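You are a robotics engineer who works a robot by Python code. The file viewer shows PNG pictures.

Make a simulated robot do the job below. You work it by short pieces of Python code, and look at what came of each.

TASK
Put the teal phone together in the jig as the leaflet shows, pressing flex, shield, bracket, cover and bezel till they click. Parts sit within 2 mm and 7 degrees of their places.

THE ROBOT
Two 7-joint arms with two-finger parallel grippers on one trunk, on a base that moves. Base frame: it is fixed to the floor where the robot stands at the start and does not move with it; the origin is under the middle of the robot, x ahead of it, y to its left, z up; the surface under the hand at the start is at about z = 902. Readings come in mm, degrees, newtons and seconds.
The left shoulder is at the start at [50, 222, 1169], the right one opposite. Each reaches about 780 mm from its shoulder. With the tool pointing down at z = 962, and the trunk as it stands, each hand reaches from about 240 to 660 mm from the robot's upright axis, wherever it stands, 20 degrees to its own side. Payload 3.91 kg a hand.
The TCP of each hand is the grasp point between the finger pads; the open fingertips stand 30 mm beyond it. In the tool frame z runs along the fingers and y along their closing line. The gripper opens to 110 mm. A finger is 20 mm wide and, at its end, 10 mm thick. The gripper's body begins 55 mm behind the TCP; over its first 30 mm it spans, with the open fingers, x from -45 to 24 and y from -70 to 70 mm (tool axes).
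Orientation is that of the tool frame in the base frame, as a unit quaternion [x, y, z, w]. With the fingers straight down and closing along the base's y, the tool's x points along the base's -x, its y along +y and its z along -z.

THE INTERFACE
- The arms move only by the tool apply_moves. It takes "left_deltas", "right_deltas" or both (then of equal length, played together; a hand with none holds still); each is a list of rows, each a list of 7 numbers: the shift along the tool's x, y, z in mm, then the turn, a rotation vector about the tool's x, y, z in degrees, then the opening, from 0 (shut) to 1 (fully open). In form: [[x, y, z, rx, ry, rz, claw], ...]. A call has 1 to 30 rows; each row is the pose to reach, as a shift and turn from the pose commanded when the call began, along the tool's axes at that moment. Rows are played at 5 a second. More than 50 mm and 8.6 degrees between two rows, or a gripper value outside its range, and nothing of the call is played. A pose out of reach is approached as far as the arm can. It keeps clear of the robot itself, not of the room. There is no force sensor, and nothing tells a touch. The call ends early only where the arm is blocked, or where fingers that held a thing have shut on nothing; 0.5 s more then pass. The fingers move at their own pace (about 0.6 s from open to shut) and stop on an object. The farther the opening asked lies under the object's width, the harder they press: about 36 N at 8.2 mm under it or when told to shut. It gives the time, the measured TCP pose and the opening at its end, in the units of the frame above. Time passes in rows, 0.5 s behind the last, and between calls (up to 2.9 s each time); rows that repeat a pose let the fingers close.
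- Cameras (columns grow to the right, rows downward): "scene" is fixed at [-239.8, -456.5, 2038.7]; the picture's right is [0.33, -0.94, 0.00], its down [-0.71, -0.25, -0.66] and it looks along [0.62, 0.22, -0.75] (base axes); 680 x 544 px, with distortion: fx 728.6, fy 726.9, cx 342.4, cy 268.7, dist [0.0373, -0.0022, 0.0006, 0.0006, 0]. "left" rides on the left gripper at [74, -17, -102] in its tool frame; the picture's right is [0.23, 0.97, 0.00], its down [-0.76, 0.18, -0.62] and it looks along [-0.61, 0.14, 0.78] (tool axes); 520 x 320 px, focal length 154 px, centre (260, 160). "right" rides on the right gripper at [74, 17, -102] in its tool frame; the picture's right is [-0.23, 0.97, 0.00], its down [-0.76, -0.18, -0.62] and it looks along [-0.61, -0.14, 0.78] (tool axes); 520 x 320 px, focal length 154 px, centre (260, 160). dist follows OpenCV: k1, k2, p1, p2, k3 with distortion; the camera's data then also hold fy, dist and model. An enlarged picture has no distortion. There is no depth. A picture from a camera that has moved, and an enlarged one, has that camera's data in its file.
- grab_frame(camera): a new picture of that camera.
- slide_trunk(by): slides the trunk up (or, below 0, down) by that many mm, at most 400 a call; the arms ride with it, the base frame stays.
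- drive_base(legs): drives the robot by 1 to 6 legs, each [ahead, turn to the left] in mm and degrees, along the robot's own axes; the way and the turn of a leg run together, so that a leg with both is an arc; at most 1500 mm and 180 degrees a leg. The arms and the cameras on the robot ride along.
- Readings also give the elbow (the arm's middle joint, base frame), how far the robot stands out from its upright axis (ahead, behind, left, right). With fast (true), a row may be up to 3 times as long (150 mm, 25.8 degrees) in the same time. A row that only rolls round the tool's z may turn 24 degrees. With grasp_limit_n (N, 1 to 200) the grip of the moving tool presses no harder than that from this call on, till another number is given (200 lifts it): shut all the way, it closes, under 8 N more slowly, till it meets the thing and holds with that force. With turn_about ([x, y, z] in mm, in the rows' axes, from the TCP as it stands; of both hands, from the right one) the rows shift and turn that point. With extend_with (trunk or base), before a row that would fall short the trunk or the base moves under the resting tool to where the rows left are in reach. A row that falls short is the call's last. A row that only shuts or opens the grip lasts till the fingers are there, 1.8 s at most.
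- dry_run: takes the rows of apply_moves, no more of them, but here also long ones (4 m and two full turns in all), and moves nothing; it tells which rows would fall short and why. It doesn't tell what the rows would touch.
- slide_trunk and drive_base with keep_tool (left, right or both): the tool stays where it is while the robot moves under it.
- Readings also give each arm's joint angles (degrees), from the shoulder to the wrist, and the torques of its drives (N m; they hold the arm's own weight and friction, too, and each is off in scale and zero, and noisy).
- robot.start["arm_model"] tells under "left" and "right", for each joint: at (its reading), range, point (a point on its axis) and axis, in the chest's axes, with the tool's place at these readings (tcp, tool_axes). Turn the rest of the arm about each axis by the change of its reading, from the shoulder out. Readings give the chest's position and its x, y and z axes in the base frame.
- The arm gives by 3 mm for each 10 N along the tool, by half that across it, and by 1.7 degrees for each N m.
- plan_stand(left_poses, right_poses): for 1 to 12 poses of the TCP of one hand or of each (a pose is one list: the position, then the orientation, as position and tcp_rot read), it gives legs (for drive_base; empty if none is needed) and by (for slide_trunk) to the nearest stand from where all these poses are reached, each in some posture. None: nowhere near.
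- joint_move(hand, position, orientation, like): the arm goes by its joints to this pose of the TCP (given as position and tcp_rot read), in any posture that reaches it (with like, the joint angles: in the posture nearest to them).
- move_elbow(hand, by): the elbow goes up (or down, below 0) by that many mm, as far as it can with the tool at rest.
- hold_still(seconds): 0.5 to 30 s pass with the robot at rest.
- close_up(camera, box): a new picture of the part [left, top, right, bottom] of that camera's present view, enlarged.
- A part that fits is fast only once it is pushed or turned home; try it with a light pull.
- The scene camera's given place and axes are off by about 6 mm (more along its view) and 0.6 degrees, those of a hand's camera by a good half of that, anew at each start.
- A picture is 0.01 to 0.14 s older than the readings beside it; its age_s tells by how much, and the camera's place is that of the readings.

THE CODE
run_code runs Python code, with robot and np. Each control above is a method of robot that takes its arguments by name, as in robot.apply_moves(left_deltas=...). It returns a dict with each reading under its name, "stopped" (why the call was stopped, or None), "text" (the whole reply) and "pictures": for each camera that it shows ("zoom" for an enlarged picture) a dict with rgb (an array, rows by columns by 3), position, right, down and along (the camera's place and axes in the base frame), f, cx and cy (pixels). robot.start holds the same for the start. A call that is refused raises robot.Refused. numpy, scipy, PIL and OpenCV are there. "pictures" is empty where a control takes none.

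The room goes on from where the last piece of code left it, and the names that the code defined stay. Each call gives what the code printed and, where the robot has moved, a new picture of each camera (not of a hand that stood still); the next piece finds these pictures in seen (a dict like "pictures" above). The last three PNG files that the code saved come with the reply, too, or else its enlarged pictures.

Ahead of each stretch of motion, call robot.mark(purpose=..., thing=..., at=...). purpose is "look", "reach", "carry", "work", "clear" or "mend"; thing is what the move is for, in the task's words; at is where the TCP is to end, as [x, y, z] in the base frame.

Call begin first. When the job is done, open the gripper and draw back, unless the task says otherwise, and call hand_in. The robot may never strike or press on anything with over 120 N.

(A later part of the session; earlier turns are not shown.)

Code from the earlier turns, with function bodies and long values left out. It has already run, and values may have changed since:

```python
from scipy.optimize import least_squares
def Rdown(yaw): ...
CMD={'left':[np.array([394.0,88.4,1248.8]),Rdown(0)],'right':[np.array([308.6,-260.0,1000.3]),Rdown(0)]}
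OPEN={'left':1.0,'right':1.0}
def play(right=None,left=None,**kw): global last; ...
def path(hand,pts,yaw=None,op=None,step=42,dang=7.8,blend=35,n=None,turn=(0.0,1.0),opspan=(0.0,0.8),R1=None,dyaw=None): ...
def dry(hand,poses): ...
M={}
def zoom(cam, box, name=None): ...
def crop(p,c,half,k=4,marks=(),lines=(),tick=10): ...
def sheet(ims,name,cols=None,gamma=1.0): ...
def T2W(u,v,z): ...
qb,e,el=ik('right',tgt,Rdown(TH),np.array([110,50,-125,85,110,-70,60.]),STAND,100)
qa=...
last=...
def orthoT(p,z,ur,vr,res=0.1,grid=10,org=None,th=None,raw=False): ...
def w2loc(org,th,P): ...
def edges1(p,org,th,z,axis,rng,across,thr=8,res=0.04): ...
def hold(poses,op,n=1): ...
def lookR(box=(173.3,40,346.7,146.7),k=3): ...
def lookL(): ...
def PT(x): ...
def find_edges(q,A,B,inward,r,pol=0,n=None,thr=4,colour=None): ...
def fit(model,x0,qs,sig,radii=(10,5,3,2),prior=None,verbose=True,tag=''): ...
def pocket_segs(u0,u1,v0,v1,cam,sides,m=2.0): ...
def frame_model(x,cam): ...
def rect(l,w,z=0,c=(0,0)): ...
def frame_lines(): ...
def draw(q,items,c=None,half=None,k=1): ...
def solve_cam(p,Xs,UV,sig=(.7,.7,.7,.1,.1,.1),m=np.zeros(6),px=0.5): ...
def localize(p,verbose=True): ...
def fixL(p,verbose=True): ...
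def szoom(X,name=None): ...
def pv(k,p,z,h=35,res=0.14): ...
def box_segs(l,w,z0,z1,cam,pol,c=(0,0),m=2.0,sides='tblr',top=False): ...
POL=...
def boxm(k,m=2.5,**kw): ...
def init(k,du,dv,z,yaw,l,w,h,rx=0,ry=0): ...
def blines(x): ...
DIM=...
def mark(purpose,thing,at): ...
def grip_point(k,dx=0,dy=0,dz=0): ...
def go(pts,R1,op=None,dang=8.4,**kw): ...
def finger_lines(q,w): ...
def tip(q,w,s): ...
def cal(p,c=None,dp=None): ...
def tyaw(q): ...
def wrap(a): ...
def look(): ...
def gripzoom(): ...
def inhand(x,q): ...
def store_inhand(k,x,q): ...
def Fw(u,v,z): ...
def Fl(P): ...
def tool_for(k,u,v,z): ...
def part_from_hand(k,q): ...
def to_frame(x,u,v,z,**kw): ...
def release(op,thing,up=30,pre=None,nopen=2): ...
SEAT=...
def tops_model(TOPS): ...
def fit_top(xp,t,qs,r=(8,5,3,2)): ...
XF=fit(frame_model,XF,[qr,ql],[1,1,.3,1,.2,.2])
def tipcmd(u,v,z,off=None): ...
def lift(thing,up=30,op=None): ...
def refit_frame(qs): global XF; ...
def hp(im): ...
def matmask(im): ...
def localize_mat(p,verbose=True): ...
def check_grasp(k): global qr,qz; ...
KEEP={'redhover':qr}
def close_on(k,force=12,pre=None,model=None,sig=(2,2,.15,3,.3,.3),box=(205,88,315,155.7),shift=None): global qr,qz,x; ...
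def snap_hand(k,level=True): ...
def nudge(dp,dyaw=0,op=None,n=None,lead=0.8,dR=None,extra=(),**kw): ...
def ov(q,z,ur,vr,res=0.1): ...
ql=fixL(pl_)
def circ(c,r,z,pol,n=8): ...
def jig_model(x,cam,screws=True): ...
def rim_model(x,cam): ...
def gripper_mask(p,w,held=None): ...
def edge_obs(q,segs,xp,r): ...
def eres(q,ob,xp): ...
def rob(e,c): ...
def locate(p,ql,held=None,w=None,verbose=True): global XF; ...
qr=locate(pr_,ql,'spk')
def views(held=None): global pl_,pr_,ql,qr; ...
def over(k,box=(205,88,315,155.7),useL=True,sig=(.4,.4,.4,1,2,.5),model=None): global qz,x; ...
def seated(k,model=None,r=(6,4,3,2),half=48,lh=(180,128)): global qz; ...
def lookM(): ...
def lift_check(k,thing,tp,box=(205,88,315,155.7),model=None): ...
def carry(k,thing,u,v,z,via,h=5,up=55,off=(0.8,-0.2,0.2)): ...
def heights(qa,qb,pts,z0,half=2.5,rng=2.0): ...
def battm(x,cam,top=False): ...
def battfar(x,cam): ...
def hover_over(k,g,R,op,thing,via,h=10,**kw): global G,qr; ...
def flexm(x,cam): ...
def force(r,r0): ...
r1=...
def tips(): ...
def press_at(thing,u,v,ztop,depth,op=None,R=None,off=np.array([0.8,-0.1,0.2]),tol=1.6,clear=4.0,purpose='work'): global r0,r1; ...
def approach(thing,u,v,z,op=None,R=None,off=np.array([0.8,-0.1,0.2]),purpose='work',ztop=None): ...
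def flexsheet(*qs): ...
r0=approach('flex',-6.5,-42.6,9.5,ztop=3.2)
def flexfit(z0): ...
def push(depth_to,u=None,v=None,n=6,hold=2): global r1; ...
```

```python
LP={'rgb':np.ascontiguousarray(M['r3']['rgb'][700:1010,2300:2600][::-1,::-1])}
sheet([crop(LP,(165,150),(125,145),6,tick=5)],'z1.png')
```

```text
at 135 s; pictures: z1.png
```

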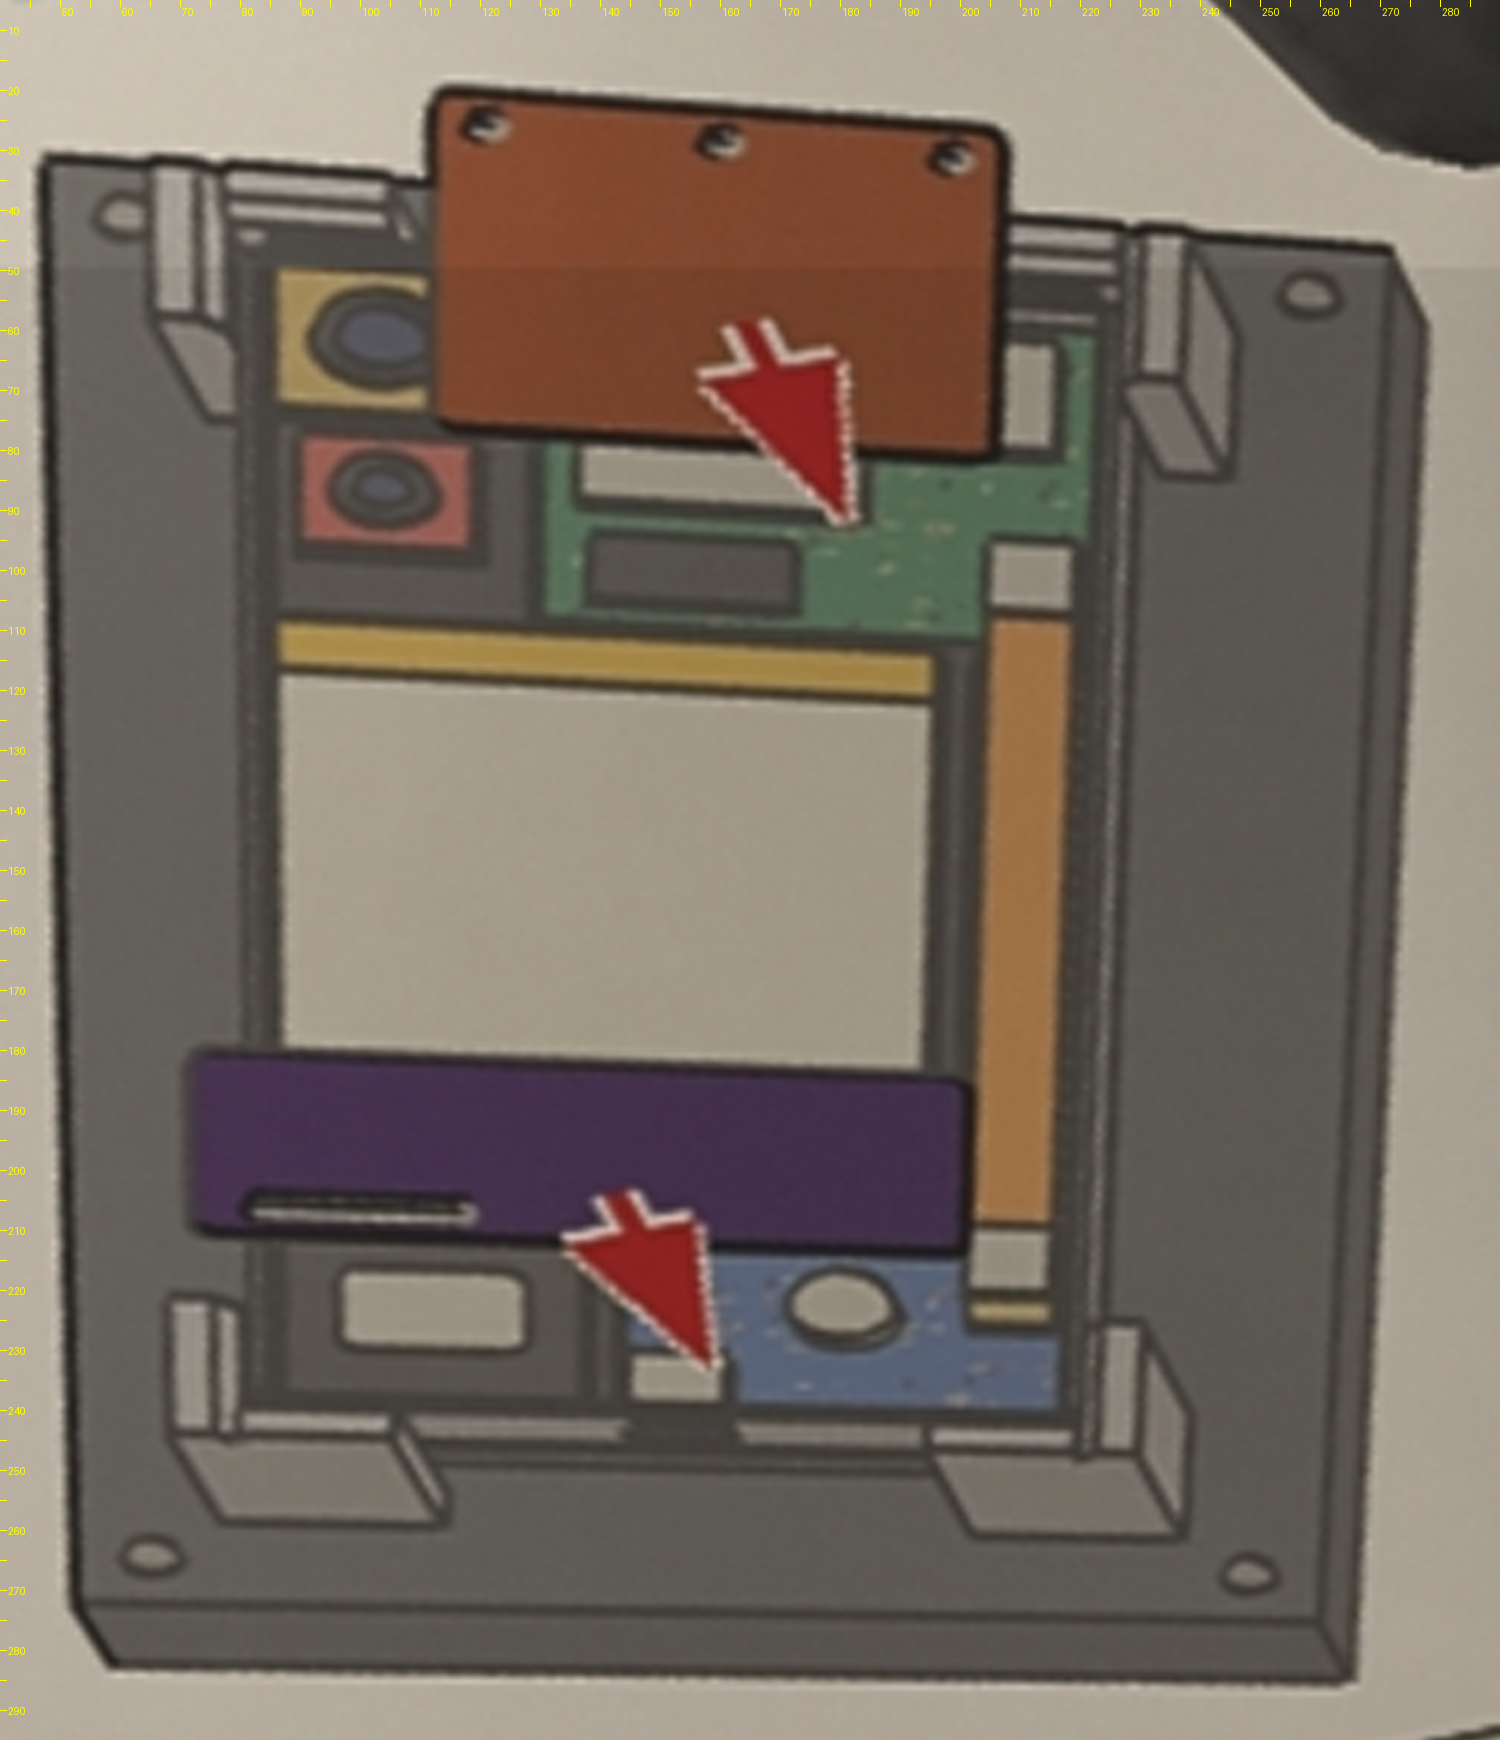

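```python
D=[((93,-51,-10.55),(1309,296)),((93,51,-10.55),(124,216)),((-93,51,-10.55),(151,1556)),((-93,-51,-10.55),(1250,1574)),
((67.5,-44.5,8.93),(1184,381)),((67.5,44.5,8.93),(153,314)),((-87.5,44.5,8.93),(171,1433)),((-87.5,-44.5,8.93),(1137,1453)),((-67.5,-44.5,8.93),(1142,1323)),((-67.5,44.5,8.93),(169,1298)),
((49,26,4.8),(381,487)),((69,26,4.8),(381,335)),((-65.5,22,4.1),(434,1310)),((31.5,-22.5,4.6),(936,651)),((31.5,35.5,4.6),(275,619)),((42.5,0,2),(692,573))]
A=[]
for P,(u,v) in D:
    P=np.r_[np.array(P)/50,1]; u=(u-750)/750; v=(v-870)/750; A+=[np.r_[P,0*P,-u*P],np.r_[0*P,P,-v*P]]
Pm=np.linalg.svd(np.array(A))[2][-1].reshape(3,4)
def pj(P): h=Pm@np.r_[np.array(P)/50,1]; return h[:2]/h[2]*750+[750,870]
print([np.round(pj(P)-uv).tolist() for P,uv in D])
for nm,uv,z in (('top pad',(1032,576),3.7),('bottom pad',(1010,1259),3.7),('gold end',(1011,1322),2.5)):
    print(nm,least_squares(lambda a:pj([*a,z])-uv,[0,0]).x)
for nm,uv,u in (('shield',(718,275),56.5),('bracket',(580,1155),-65.5)):
    print(nm,least_squares(lambda a:pj([u,*a])-uv,[0,0]).x)
```

```text
[[1.0, -0.0], [0.0, -1.0], [1.0, 0.0], [-2.0, 1.0], [-2.0, -0.0], [-3.0, 0.0], [0.0, -1.0], [1.0, 0.0], [1.0, -0.0], [-1.0, -2.0], [2.0, 3.0], [2.0, 4.0], [0.0, 2.0], [2.0, -0.0], [-1.0, -3.0], [0.0, -3.0]]
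top pad [ 43.12 -30.49]
bottom pad [-54.99 -30.53]
gold end [-63.64 -30.53]
shield [-10.99  40.6 ]
bracket [ 0.65 39.46]
at 135 s; pictures: none, as the robot has not moved
```

```python
SEAT['flex']=(-6.0,-30.5,2.5)
lift('flex',19); views(); print(tips()); flexfit(3.5)
flexsheet(KEEP['p2'],KEEP['p3'],ql)
```

```text
right t 136.1 pos [537.9  87.3 969.9] cmd [537.64  88.68 969.55] yaw -19.34 (cmd -19.36) tilt [-0.11  0.02] w 15.7 stop None
   q [99.1, -2.4, -101.6, 86.1, 100.2, -78.9, 108.2] tau [12.1, 0.55, 5.69, -1.04, 0.07, -0.08, -0.02] elb [515.5, -196.1, 1212.7]
located [(48, 0.29), (55, 0.06), (87, 0.15), (24, 0.04)] tool [539.13  87.76 969.02] yaw -19.15 - cmd [ 1.49 -0.92 -0.52] frame in jig [0.3  0.45] -0.00
[ -5.8  -43.24  10.82]
 fit [543.25 100.   932.42 -18.2    2.11  -0.16 108.     8.     0.6 ] sd [0.06 0.09 0.06 0.16 0.35 0.1  0.   0.   0.  ] n/med [(30, 0.09), (60, 0.11)]
   flex [ -5.91 -30.29   4.22] 1.0370660246054229 [ 2.11 -0.16]
at 136 s; pictures: scene, right
```

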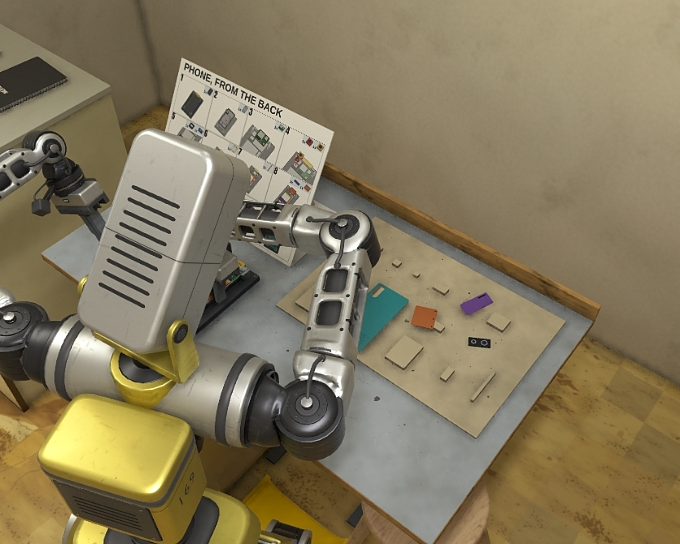

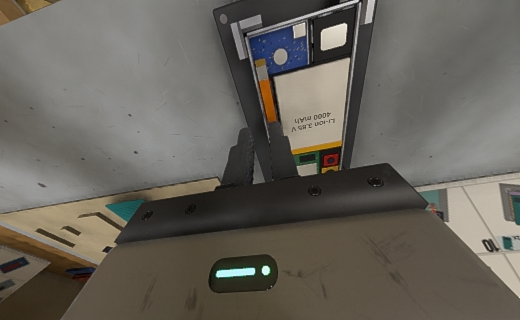

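```python
r0=last; mark('work','flex',tipcmd(-6,-43,3.2))
push(-14,None,-43.0,n=7,hold=3); flexfit(2.8); KEEP['p4']=ql
lift('flex',25); views(); print(tips()); flexfit(3.5)
flexsheet(KEEP['p4'],ql)
```

```text
right t 138.2 pos [537.9  88.8 961.5] cmd [537.69  88.84 944.72] yaw -19.11 (cmd -19.36) tilt [0.38 0.87] w 15.2 stop None
   q [97.8, -2.2, -102.0, 86.5, 98.4, -77.5, 108.5] tau [0.54, -1.6, -3.67, 0.63, -0.08, 0.9, 0.12] elb [515.1, -196.9, 1203.2]
force [  0.56   4.04 -35.04]
located [(47, 0.26), (54, 0.06), (72, 0.27), (22, 0.05)] tool [538.76  87.93 960.67] yaw -19.06 - cmd [ 1.06 -0.9  15.94] frame in jig [0.3  0.54] 0.07
tips [ -6.1  -42.78   2.47]
 fit [543.82  99.93 930.81 -18.3    4.24   0.13 108.     8.     0.6 ] sd [0.08 0.1  0.07 0.17 0.34 0.11 0.   0.   0.  ] n/med [(26, 0.11), (60, 0.11)]
   flex [ -5.39 -30.26   2.61] 0.8766914299828841 [4.24 0.13]
right t 139.3 pos [539.4  88.9 970.2] cmd [537.69  88.84 969.72] yaw -19.23 (cmd -19.36) tilt [-0.25 -0.07] w 16.0 stop None
   q [99.4, -2.7, -102.0, 85.8, 100.7, -78.5, 107.9] tau [11.22, 0.47, 5.53, -0.99, 0.05, -0.09, -0.03] elb [513.0, -192.1, 1214.8]
located [(48, 0.22), (55, 0.06), (84, 0.11), (24, 0.03)] tool [539.24  88.49 969.31] yaw -19.09 - cmd [ 1.55 -0.35 -0.41] frame in jig [0.28 0.56] 0.06
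[ -5.97 -42.66  11.11]
 fit [543.44 100.62 932.41 -18.02   2.05  -0.21 108.     8.     0.6 ] sd [0.06 0.09 0.06 0.16 0.34 0.11 0.   0.   0.  ] n/med [(30, 0.08), (60, 0.09)]
   flex [ -5.95 -29.75   4.21] 1.1606080266237484 [ 2.05 -0.21]
at 139 s; pictures: scene, z2.png
```

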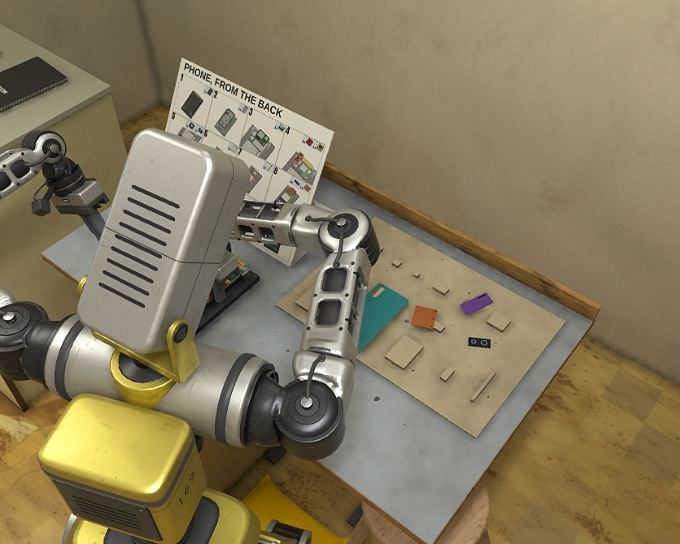

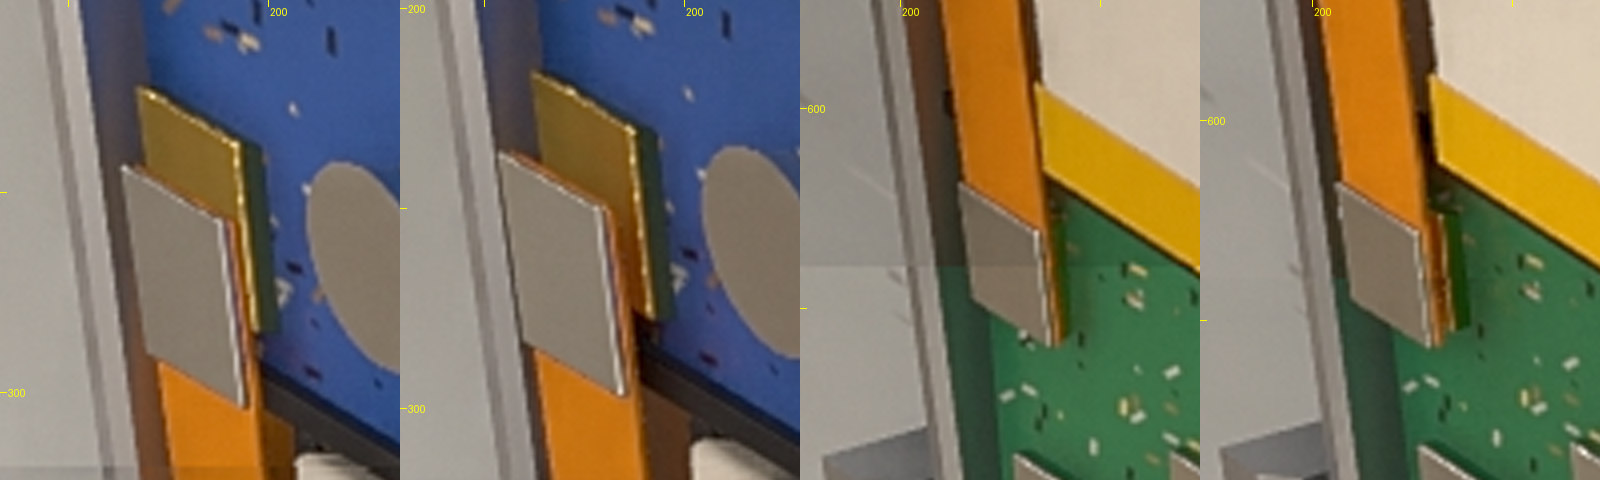

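```python
xf_=flexfit(4.0); c=Fl(xf_[:3]); R=Rdown(xf_[3]+90); e=tipcmd(c[0]-0.1,-25.2,8.5,np.array([0.6,0.1,0.1]))
mark('mend','flex',tipcmd(c[0],-25.2,4.3))
pr=path('right',[e+[0,0,22],e+[0,0,2]],R1=R,op=110,dang=8.4,blend=14,opspan=(0.05,0.7)); pr+=[(e,R,1.0)]
dry('right',pr); play(right=pr)
def ends():
    global qa,qb
    views(); pa=zoom('right',[165,115,251.7,168.3]); pb=zoom('right',[275,92,361.7,145.3]); qa,qb=cal(pa),cal(pb)
    x=fit(flexm,xf_,[qr,qa,qb,ql],[1,1,1.5,2,2,2,0,0,0],(8,5,3,2)); inhand(x,qr); print('   flex',Fl(x[:3]),wrap(x[3]-XF[3]),'tips',tips())
    sheet([qa['rgb'],qb['rgb'],draw(ql,[],Fw(-60,-28,4),(130,80),2),draw(ql,[],Fw(48,-28,4),(130,80),2)],'z1.png',2,0.8); return x
xf_=ends()
```

```text
fit [543.44 100.63 932.42 -18.01   2.07  -0.21 108.     8.     0.6 ] sd [0.06 0.09 0.06 0.16 0.34 0.1  0.   0.   0.  ] n/med [(30, 0.07), (60, 0.09)]
   flex [ -5.95 -29.74   4.22] 1.1711435482803267 [ 2.07 -0.21]
every row is in reach
right t 142.6 pos [544.4 104.7 966.2] cmd [544.24 104.85 966.6 ] yaw 72.02 (cmd 71.99) tilt [0. 0.] w 109.0 stop None
   q [95.4, -5.3, -98.6, 80.9, 96.9, -82.0, 15.7] tau [12.01, 0.82, 5.52, -0.55, -0.01, -0.04, -0.02] elb [513.4, -179.3, 1194.7]
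located [(72, 0.16), (23, 0.15), (82, 0.2), (8, 0.04)] tool [545.52 104.43 966.42] yaw 71.94 - cmd [ 1.28 -0.42 -0.18] frame in jig [0.3  0.47] 0.02
 fit [543.42 100.49 932.32 -18.24   1.87  -0.06 108.     8.     0.6 ] sd [0.05 0.03 0.02 0.04 0.33 0.04 0.   0.   0.  ] n/med [(60, 0.36), (30, 1.04), (24, 0.34), (60, 0.08)]
   in hand: underside centre [4.38 0.76 4.1 ] yaw -90.18 normal [1.91 0.1 ]
   flex [ -5.92 -29.8    4.12] 0.9805028932980804 tips [ -5.25 -25.4    8.22]
at 143 s; pictures: scene, right, z1.png
```

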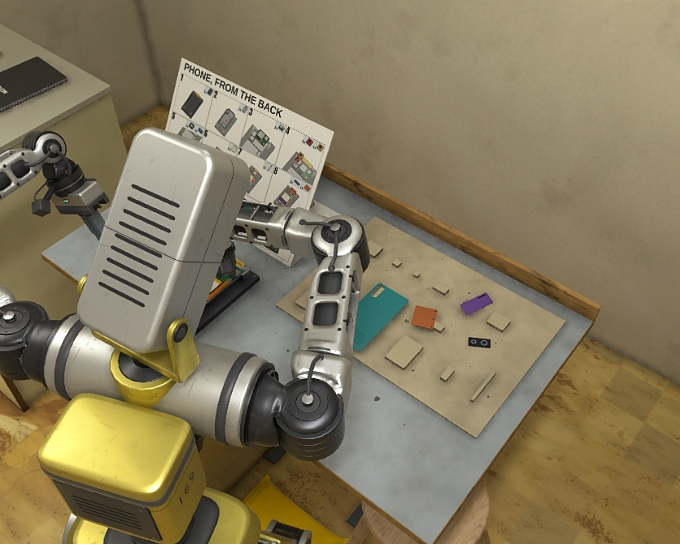

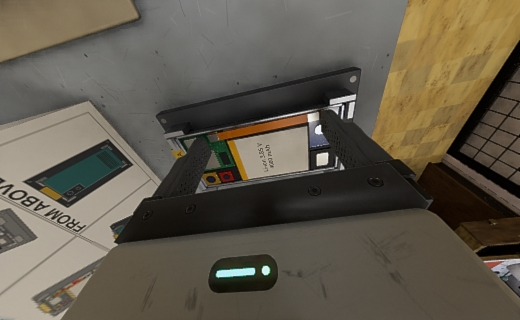

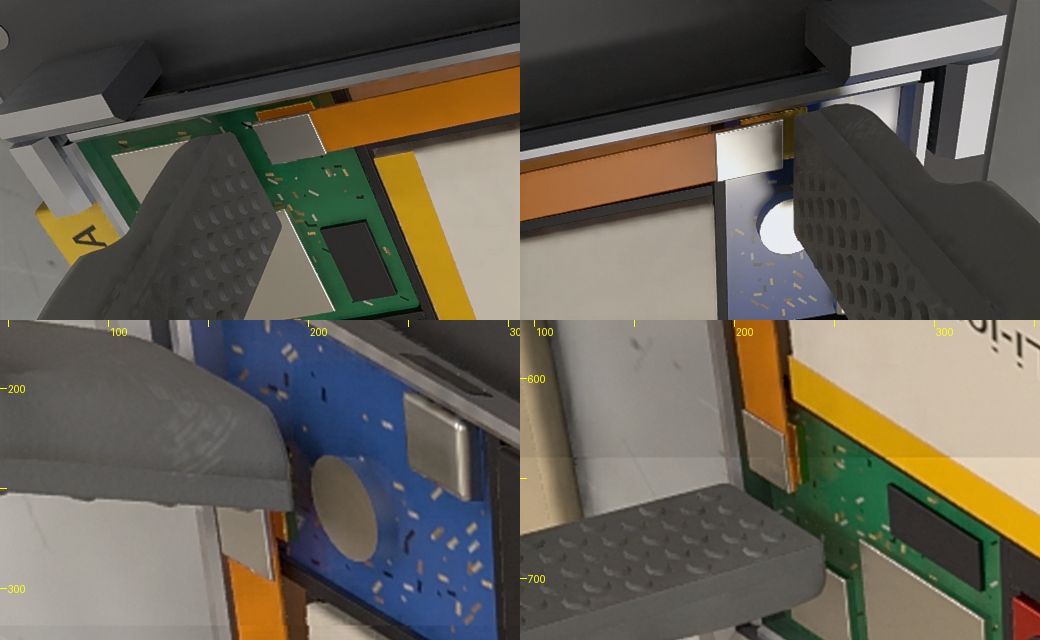

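```python
import inspect
xf_=ends()
print(CMD['right'][0], last['right_position'] if 'right_position' in last else last.keys())
```

```text
located [(71, 0.17), (23, 0.15), (78, 0.21), (10, 0.08)] tool [545.51 104.43 966.42] yaw 71.94 - cmd [ 1.28 -0.41 -0.18] frame in jig [0.29 0.46] 0.01
 fit [543.41 100.48 932.32 -18.25   1.83  -0.07 108.     8.     0.6 ] sd [0.05 0.03 0.02 0.04 0.33 0.04 0.   0.   0.  ] n/med [(60, 0.35), (30, 1.09), (23, 0.31), (60, 0.1)]
   in hand: underside centre [4.38 0.76 4.11] yaw -90.18 normal [1.89 0.1 ]
   flex [ -5.91 -29.8    4.12] 0.9845459439022761 tips [ -5.24 -25.4    8.22]
[544.24 104.85 966.6 ] [544.4, 104.7, 966.2]
at 143 s; pictures: z1.png
```

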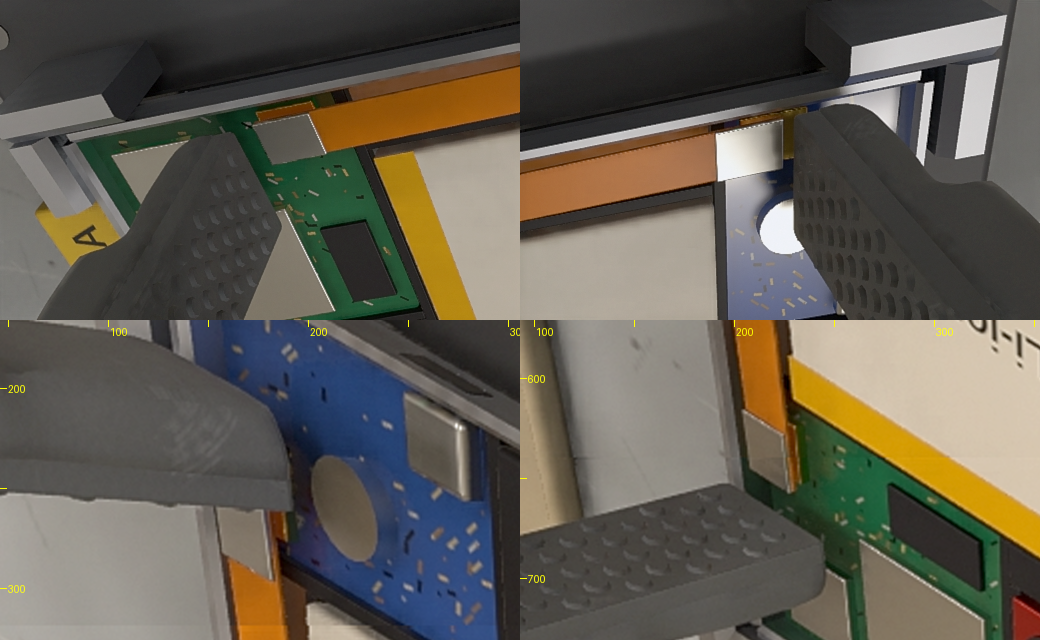

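```python
mark('mend','flex',tipcmd(-5.9,-25.3,4.3))
nudge(T2W(-0.65,0.15,-2.0),n=2); xf_=ends()
```

```text
right t 143.3 pos [543.3 106.  964.1] cmd [543.67 105.2  964.6 ] yaw 71.86 (cmd 71.99) tilt [0. 0.] w 109.0 stop None
   q [95.2, -5.4, -98.7, 81.1, 96.7, -81.8, 16.1] tau [12.09, 0.26, 5.66, -0.74, 0.01, -0.08, 0.04] elb [516.5, -178.6, 1192.3]
located [(71, 0.16), (23, 0.12), (83, 0.14), (8, 0.08)] tool [544.37 104.58 964.44] yaw 71.90 - cmd [ 0.69 -0.62 -0.16] frame in jig [0.32 0.46] 0.02
 fit [543.41 100.48 932.35 -18.22   1.72  -0.07 108.     8.     0.6 ] sd [0.05 0.03 0.02 0.04 0.34 0.04 0.   0.   0.  ] n/med [(60, 0.3), (28, 0.88), (27, 0.79), (60, 0.09)]
   in hand: underside centre [ 4.16 -0.37  2.09] yaw -90.12 normal [1.78 0.08]
   flex [ -5.95 -29.79   4.15] 0.9937126175673257 tips [ -6.4  -25.64   6.24]
at 143 s; pictures: scene, z1.png
```

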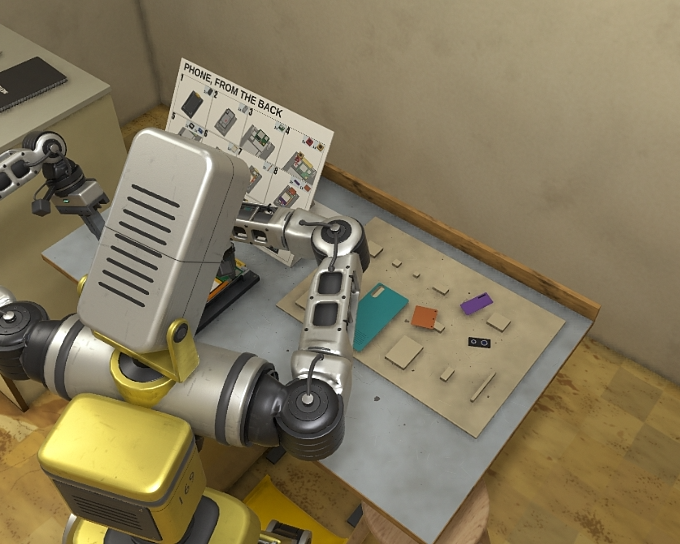

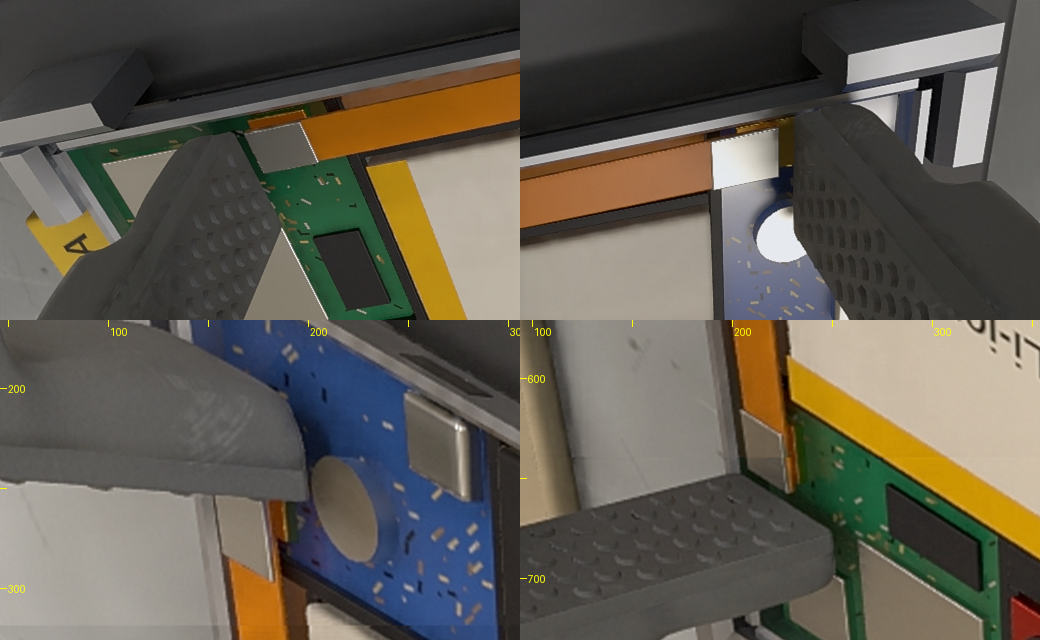

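```python
r0=last
nudge(T2W(0.25,0.45,-1.95),n=2); print(force(last,r0)); xf_=ends()
```

```text
right t 144.0 pos [544.3 106.3 963.7] cmd [544.06 105.55 962.65] yaw 71.86 (cmd 71.99) tilt [0. 0.] w 109.0 stop None
   q [94.9, -5.5, -98.8, 80.8, 96.5, -81.7, 15.9] tau [11.18, 0.82, 5.3, -0.14, -0.08, 0.0, 0.06] elb [514.7, -178.2, 1194.3]
[-0.62 -1.24 -1.45]
located [(72, 0.14), (23, 0.13), (82, 0.13), (10, 0.11)] tool [544.98 105.45 962.89] yaw 71.92 - cmd [ 0.92 -0.1   0.24] frame in jig [0.31 0.45] 0.03
 fit [543.39 100.47 932.36 -18.21   1.71  -0.05 108.     8.     0.6 ] sd [0.05 0.03 0.02 0.04 0.34 0.04 0.   0.   0.  ] n/med [(60, 0.32), (24, 0.89), (27, 0.89), (60, 0.11)]
   in hand: underside centre [ 5.21 -0.05  0.53] yaw -90.13 normal [1.74 0.08]
   flex [ -5.96 -29.79   4.16] 1.0033515257249803 tips [ -6.11 -24.59   4.69]
at 144 s; pictures: scene, z1.png
```

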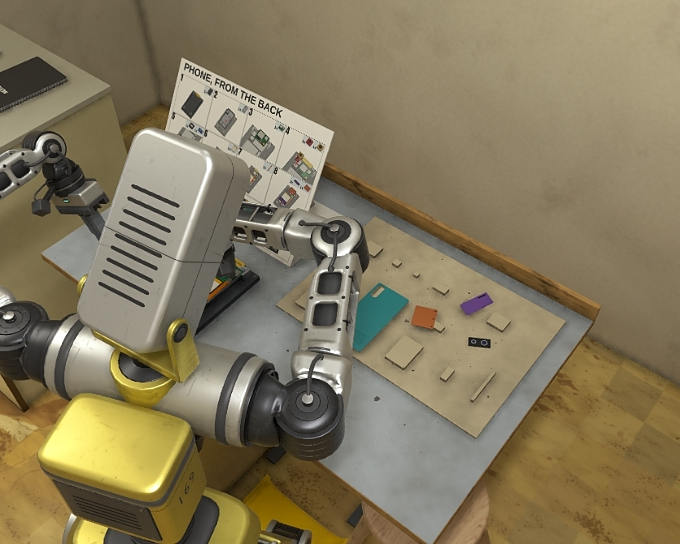

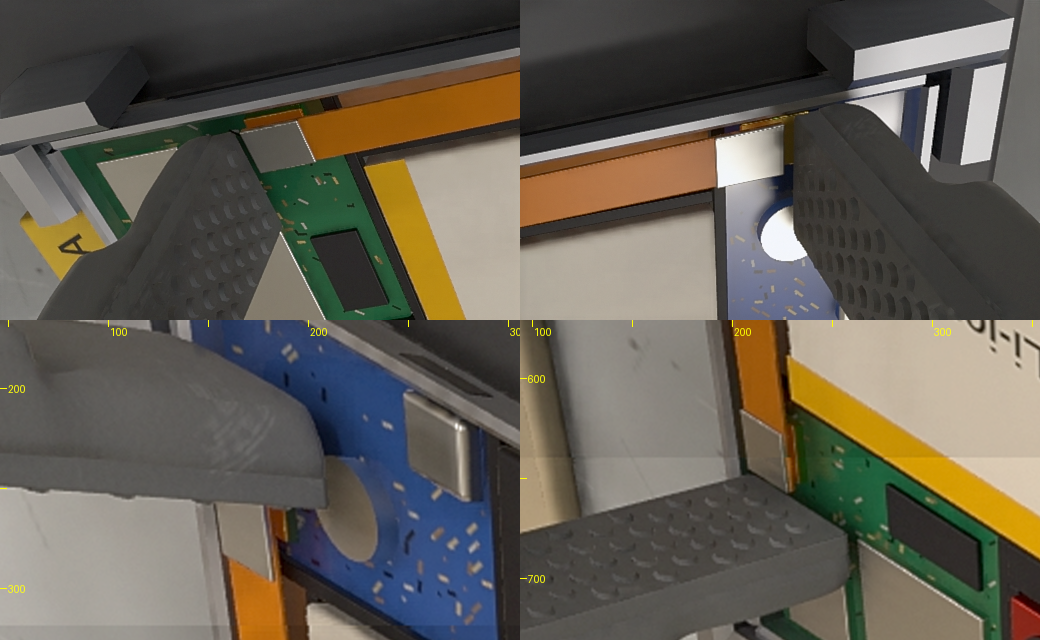

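```python
p,R=CMD['right']; p=p+T2W(0,-0.15,-0.6)
play(right=[(p,R,1.0),(p,R,0),(p,R,0)],grasp_limit_n=10); print(force(last,r0)); xf_=ends()
```

```text
right t 144.8 pos [544.5 105.7 961.7] cmd [544.01 105.41 962.05] yaw 71.77 (cmd 71.99) tilt [-0.23  0.12] w 107.5 stop None
   q [94.7, -5.3, -98.8, 80.7, 96.5, -81.5, 15.6] tau [10.67, 0.95, 4.81, -0.38, -0.05, -0.04, -0.02] elb [513.6, -180.9, 1190.9]
[-0.08 -1.2  -3.16]
located [(73, 0.19), (23, 0.15), (81, 0.2), (8, 0.1)] tool [545.61 104.92 961.71] yaw 71.92 - cmd [ 1.6  -0.48 -0.34] frame in jig [0.34 0.33] 0.08
 fit [543.82 100.06 932.14 -18.15   2.35   0.05 108.     8.     0.6 ] sd [0.05 0.03 0.02 0.04 0.35 0.04 0.   0.   0.  ] n/med [(59, 0.41), (18, 0.56), (25, 0.76), (60, 0.15)]
   in hand: underside centre [ 5.22  0.05 -0.43] yaw -90.07 normal [2.27 0.22]
   flex [ -5.47 -29.92   3.94] 1.0080145883638352 tips [ -5.52 -24.7    3.51]
at 145 s; pictures: scene, z1.png
```

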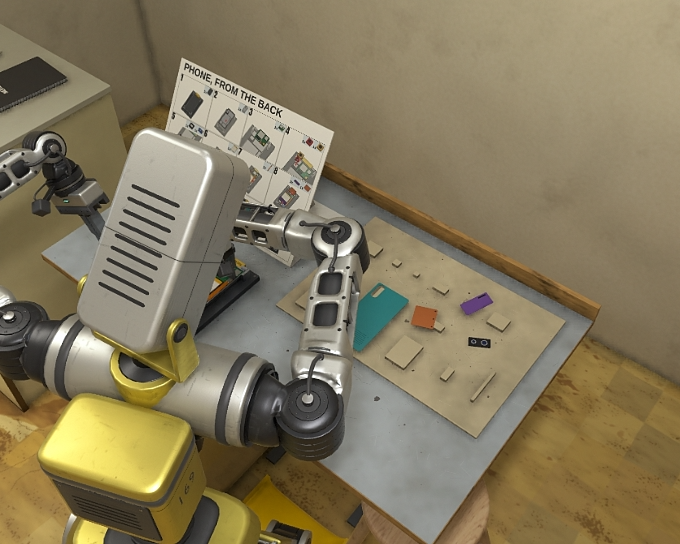

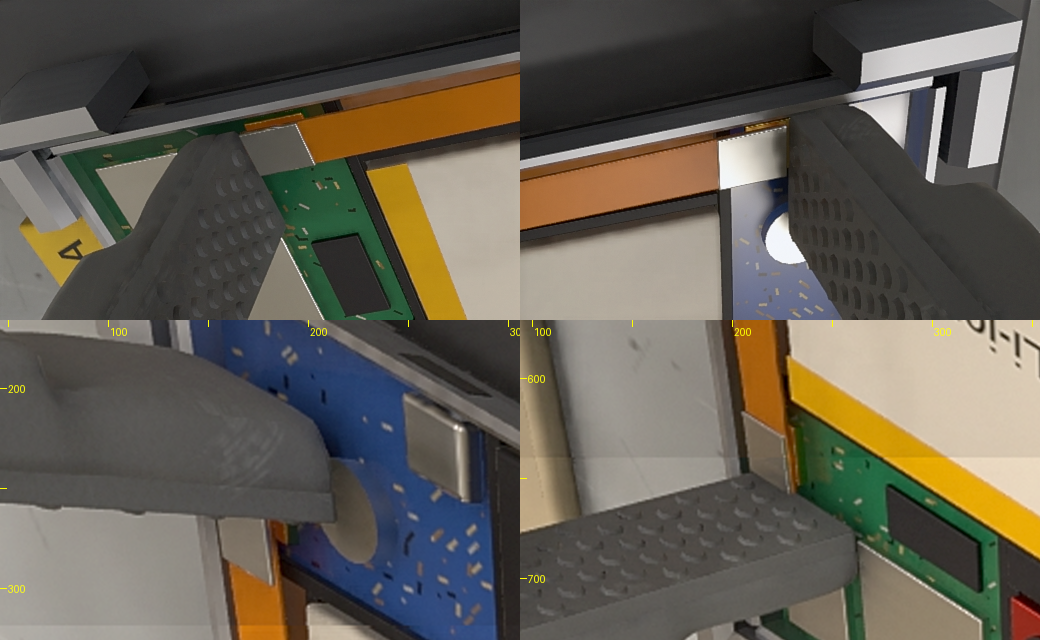

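```python
store_inhand('flex',xf_,qr)
p,R=CMD['right']; mark('mend','flex',p+[0,0,22])
play(right=[(p+[0,0,dz],R,0) for dz in (1.5,4,9,16,22)]); print(force(last,r0))
views(); xf_=part_from_hand('flex',qr); xf_=ends()
```

```text
right t 146.2 pos [544.2 104.8 984.4] cmd [544.01 105.41 984.05] yaw 71.77 (cmd 71.99) tilt [-0.16  0.03] w 107.5 stop None
   q [96.6, -5.0, -96.8, 81.1, 97.9, -83.7, 15.8] tau [12.14, 1.2, 5.69, -0.34, 0.07, -0.11, 0.05] elb [512.2, -182.5, 1202.8]
[-0.46 -2.23  1.  ]
located [(92, 0.13), (49, 0.11), (89, 0.17), (14, 0.09)] tool [544.92 104.69 982.92] yaw 71.95 - cmd [ 0.91 -0.72 -1.13] frame in jig [0.34 0.28] 0.14
located [(90, 0.13), (49, 0.12), (89, 0.16), (12, 0.03)] tool [544.91 104.69 982.92] yaw 71.95 - cmd [ 0.9  -0.71 -1.13] frame in jig [0.34 0.29] 0.15
 fit [543.24  99.67 953.19 -18.17   1.49  -0.04 108.     8.     0.6 ] sd [0.06 0.03 0.02 0.04 0.29 0.03 0.   0.   0.  ] n/med [(57, 0.27), (27, 0.54), (28, 1.04), (60, 0.11)]
   in hand: underside centre [ 5.3  -0.03 -0.27] yaw -90.12 normal [1.48 0.17]
   flex [ -5.93 -30.43  24.99] 0.9240194995346656 tips [ -6.06 -25.13  24.72]
at 146 s; pictures: scene, right, z1.png
```

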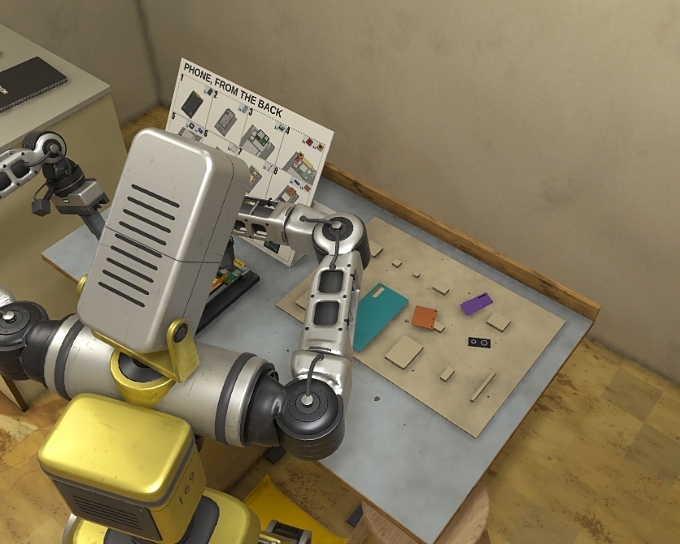

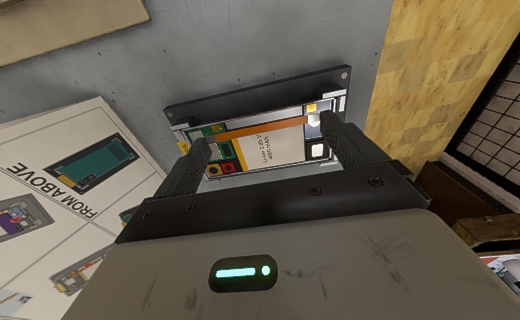

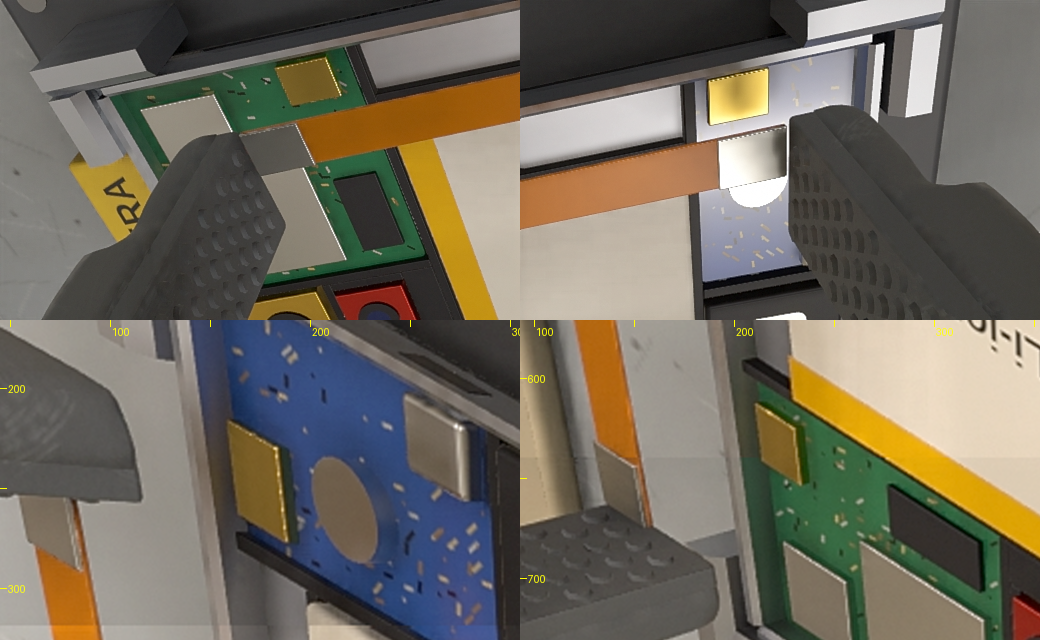

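```python
print(DIM); print(SEAT); print(POL)
sheet([ov(qr,2.5,(-88,88),(-45,45)),ov(ql,2.5,(-88,88),(-45,45))],'z2.png',1,0.8)
```

```text
{'main': (44, 49, 1.0), 'blue': (26, 41, 1.0), 'spk': (25.6, 26.6, 3.5), 'gold': (19, 19, 4), 'red': (15, 15, 4), 'bezel': (42, 20, 2), 'shield': (44, 49, 0.8), 'batt': (80.7, 57.6, 4.6), 'cover': (162, 76, 0.8), 'purple': (26, 71, 0.8), 'flex': (108, 8, 0.6)}
{'main': (56.5, -11, 0), 'gold': (69, 26, 0), 'red': (49, 26, 0), 'batt': (-9, 6.5, 0), 'spk': (-65.5, 22, 0), 'blue': (-65.5, -15, 0), 'flex': (-6.0, -30.5, 2.5), 'shield': (56.5, -11, 4.2), 'purple': (-65.5, 0, 4.2), 'cover': (0, 0, 5.4), 'bezel': (59, 26, 6.2)}
{'main': (-0.7, 0.7, 0), 'blue': (-0.7, 0, 0.7), 'spk': -1, 'gold': (0.4, 0.2, -0.9), 'red': (0.6, -0.8, 0), 'bezel': -1, 'shield': (0.6, -0.8, 0), 'purple': (0, -0.7, 0.7), 'batt': 1, 'cover': (-0.8, 0.3, 0.4), 'flex': (0.6, 0, -0.8)}
at 146 s; pictures: none, as the robot has not moved
```

```python
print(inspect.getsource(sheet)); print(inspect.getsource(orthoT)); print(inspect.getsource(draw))
a=ov(qr,2.5,(-88,88),(-45,45),0.15); b=ov(ql,2.5,(-88,88),(-45,45),0.15)
print(type(a))
sheet([a,b],'z1.png',1,0.8)
```

```text
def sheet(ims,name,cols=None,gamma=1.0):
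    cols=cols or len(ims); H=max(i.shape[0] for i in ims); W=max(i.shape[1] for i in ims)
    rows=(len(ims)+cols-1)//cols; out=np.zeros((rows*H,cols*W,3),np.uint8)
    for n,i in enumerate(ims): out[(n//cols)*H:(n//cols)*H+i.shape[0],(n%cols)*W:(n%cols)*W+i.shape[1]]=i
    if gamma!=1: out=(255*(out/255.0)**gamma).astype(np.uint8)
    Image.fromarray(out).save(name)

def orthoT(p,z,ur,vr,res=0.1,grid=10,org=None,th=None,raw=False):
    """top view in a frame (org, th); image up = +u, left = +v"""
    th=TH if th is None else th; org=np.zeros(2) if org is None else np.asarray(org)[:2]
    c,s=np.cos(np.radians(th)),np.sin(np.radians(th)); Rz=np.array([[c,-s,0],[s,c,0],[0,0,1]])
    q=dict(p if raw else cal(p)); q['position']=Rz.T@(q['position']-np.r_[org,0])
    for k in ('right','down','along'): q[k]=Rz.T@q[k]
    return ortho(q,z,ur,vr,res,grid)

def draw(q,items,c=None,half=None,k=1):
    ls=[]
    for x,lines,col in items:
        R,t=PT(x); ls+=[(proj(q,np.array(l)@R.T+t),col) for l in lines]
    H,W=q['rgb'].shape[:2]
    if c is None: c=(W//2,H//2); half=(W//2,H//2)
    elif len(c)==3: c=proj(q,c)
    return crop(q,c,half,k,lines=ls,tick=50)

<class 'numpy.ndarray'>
at 146 s; pictures: none, as the robot has not moved
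```

```python
a=ov(qr,2.5,(-88,88),(-45,45),0.18); b=ov(ql,2.5,(-88,88),(-45,45),0.18); print(a.shape)
sheet([a,b],'z1.png',2,0.8)
```

```text
(978, 500, 3)
at 146 s; pictures: z1.png
```

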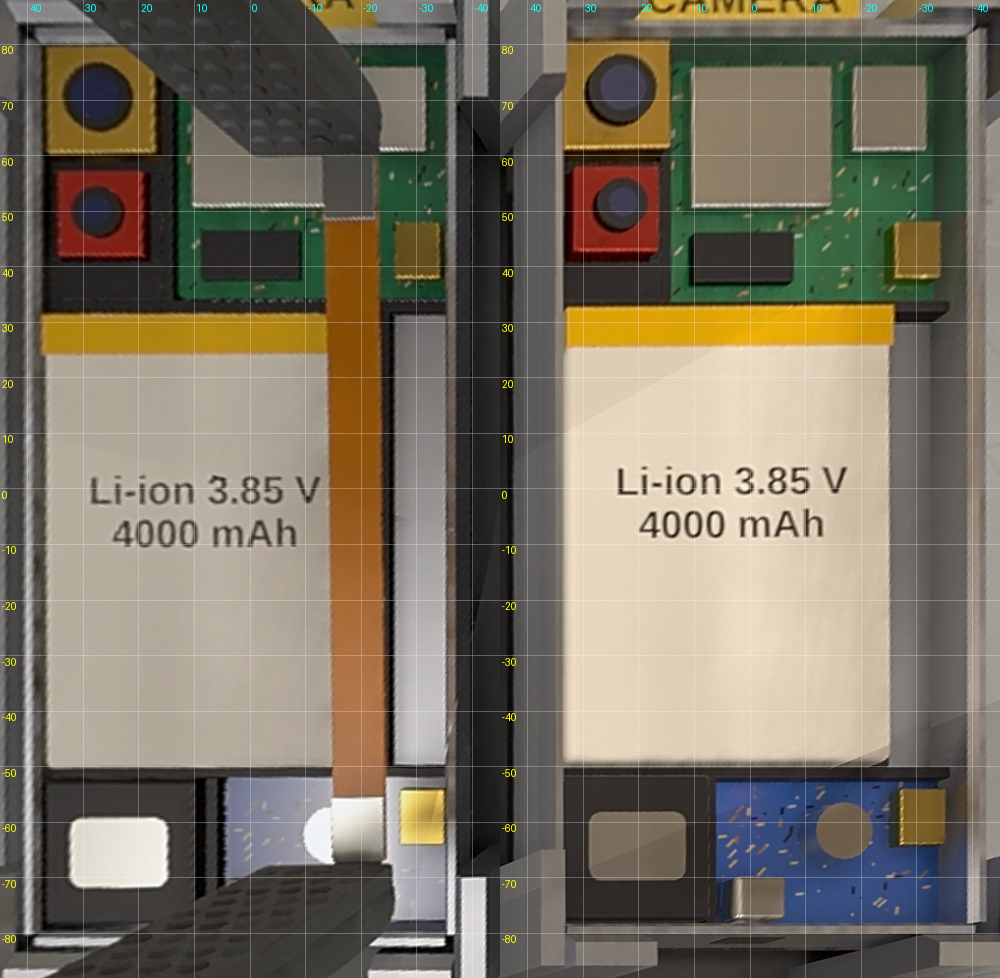

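```python
import os
print([k for k in M.keys() if not (k[0] in 'rl' and k[1:].isdigit())]); print(os.listdir('.'))
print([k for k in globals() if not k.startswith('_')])
pa=zoom('right',[0,110,170,214.6]); pb=zoom('right',[0,200,170,304.6])
sheet([pa['rgb'],pb['rgb'],robot.grab_frame(camera='left')['pictures']['left']['rgb']],'z1.png',2,1)
```

```text
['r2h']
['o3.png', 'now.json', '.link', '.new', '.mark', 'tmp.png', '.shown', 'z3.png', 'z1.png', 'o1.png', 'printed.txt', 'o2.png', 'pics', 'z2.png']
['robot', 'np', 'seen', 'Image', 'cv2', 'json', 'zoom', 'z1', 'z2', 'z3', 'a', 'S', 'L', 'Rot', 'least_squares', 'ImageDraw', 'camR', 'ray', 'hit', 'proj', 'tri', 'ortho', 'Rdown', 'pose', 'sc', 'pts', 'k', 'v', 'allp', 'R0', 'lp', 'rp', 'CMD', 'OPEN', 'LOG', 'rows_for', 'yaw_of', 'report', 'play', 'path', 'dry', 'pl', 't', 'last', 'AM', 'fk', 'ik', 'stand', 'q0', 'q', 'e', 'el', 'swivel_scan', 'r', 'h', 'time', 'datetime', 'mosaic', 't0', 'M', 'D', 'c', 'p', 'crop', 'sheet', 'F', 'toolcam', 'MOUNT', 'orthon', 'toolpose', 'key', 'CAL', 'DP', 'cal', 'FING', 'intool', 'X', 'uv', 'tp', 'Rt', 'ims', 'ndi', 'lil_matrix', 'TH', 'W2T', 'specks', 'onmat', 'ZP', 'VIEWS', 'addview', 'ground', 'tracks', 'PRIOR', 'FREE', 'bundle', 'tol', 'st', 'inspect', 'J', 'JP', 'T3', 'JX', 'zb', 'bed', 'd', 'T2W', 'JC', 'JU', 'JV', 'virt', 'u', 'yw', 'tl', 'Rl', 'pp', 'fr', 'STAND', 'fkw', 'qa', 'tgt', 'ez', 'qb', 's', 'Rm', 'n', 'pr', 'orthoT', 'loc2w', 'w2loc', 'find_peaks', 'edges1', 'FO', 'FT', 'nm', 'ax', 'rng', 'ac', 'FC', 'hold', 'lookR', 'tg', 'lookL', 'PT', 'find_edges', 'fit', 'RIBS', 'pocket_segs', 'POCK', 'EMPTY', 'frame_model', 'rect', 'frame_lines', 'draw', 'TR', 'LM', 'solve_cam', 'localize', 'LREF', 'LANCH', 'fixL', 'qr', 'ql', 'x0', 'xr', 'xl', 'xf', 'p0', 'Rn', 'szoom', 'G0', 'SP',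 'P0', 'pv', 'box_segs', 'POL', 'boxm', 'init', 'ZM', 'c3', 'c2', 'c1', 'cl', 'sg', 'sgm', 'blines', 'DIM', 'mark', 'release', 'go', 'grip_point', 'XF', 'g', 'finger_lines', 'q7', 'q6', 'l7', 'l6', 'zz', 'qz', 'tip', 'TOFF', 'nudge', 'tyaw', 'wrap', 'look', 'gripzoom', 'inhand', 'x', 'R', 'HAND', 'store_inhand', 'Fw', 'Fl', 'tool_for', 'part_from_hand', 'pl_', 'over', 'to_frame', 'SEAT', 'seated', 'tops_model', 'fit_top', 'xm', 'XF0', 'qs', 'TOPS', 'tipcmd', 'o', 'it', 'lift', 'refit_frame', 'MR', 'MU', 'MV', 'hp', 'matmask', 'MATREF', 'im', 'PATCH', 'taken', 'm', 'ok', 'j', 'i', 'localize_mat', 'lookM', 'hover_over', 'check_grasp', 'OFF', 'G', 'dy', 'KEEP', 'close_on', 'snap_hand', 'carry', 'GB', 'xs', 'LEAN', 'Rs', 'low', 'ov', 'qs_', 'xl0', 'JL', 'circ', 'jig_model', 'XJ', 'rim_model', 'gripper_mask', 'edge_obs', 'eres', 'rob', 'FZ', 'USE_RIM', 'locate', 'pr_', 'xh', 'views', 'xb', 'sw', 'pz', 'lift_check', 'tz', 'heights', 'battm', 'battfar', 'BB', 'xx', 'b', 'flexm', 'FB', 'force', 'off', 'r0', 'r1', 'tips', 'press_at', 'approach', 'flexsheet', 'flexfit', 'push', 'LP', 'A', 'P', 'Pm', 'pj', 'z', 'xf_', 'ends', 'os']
at 146 s; pictures: z1.png
```

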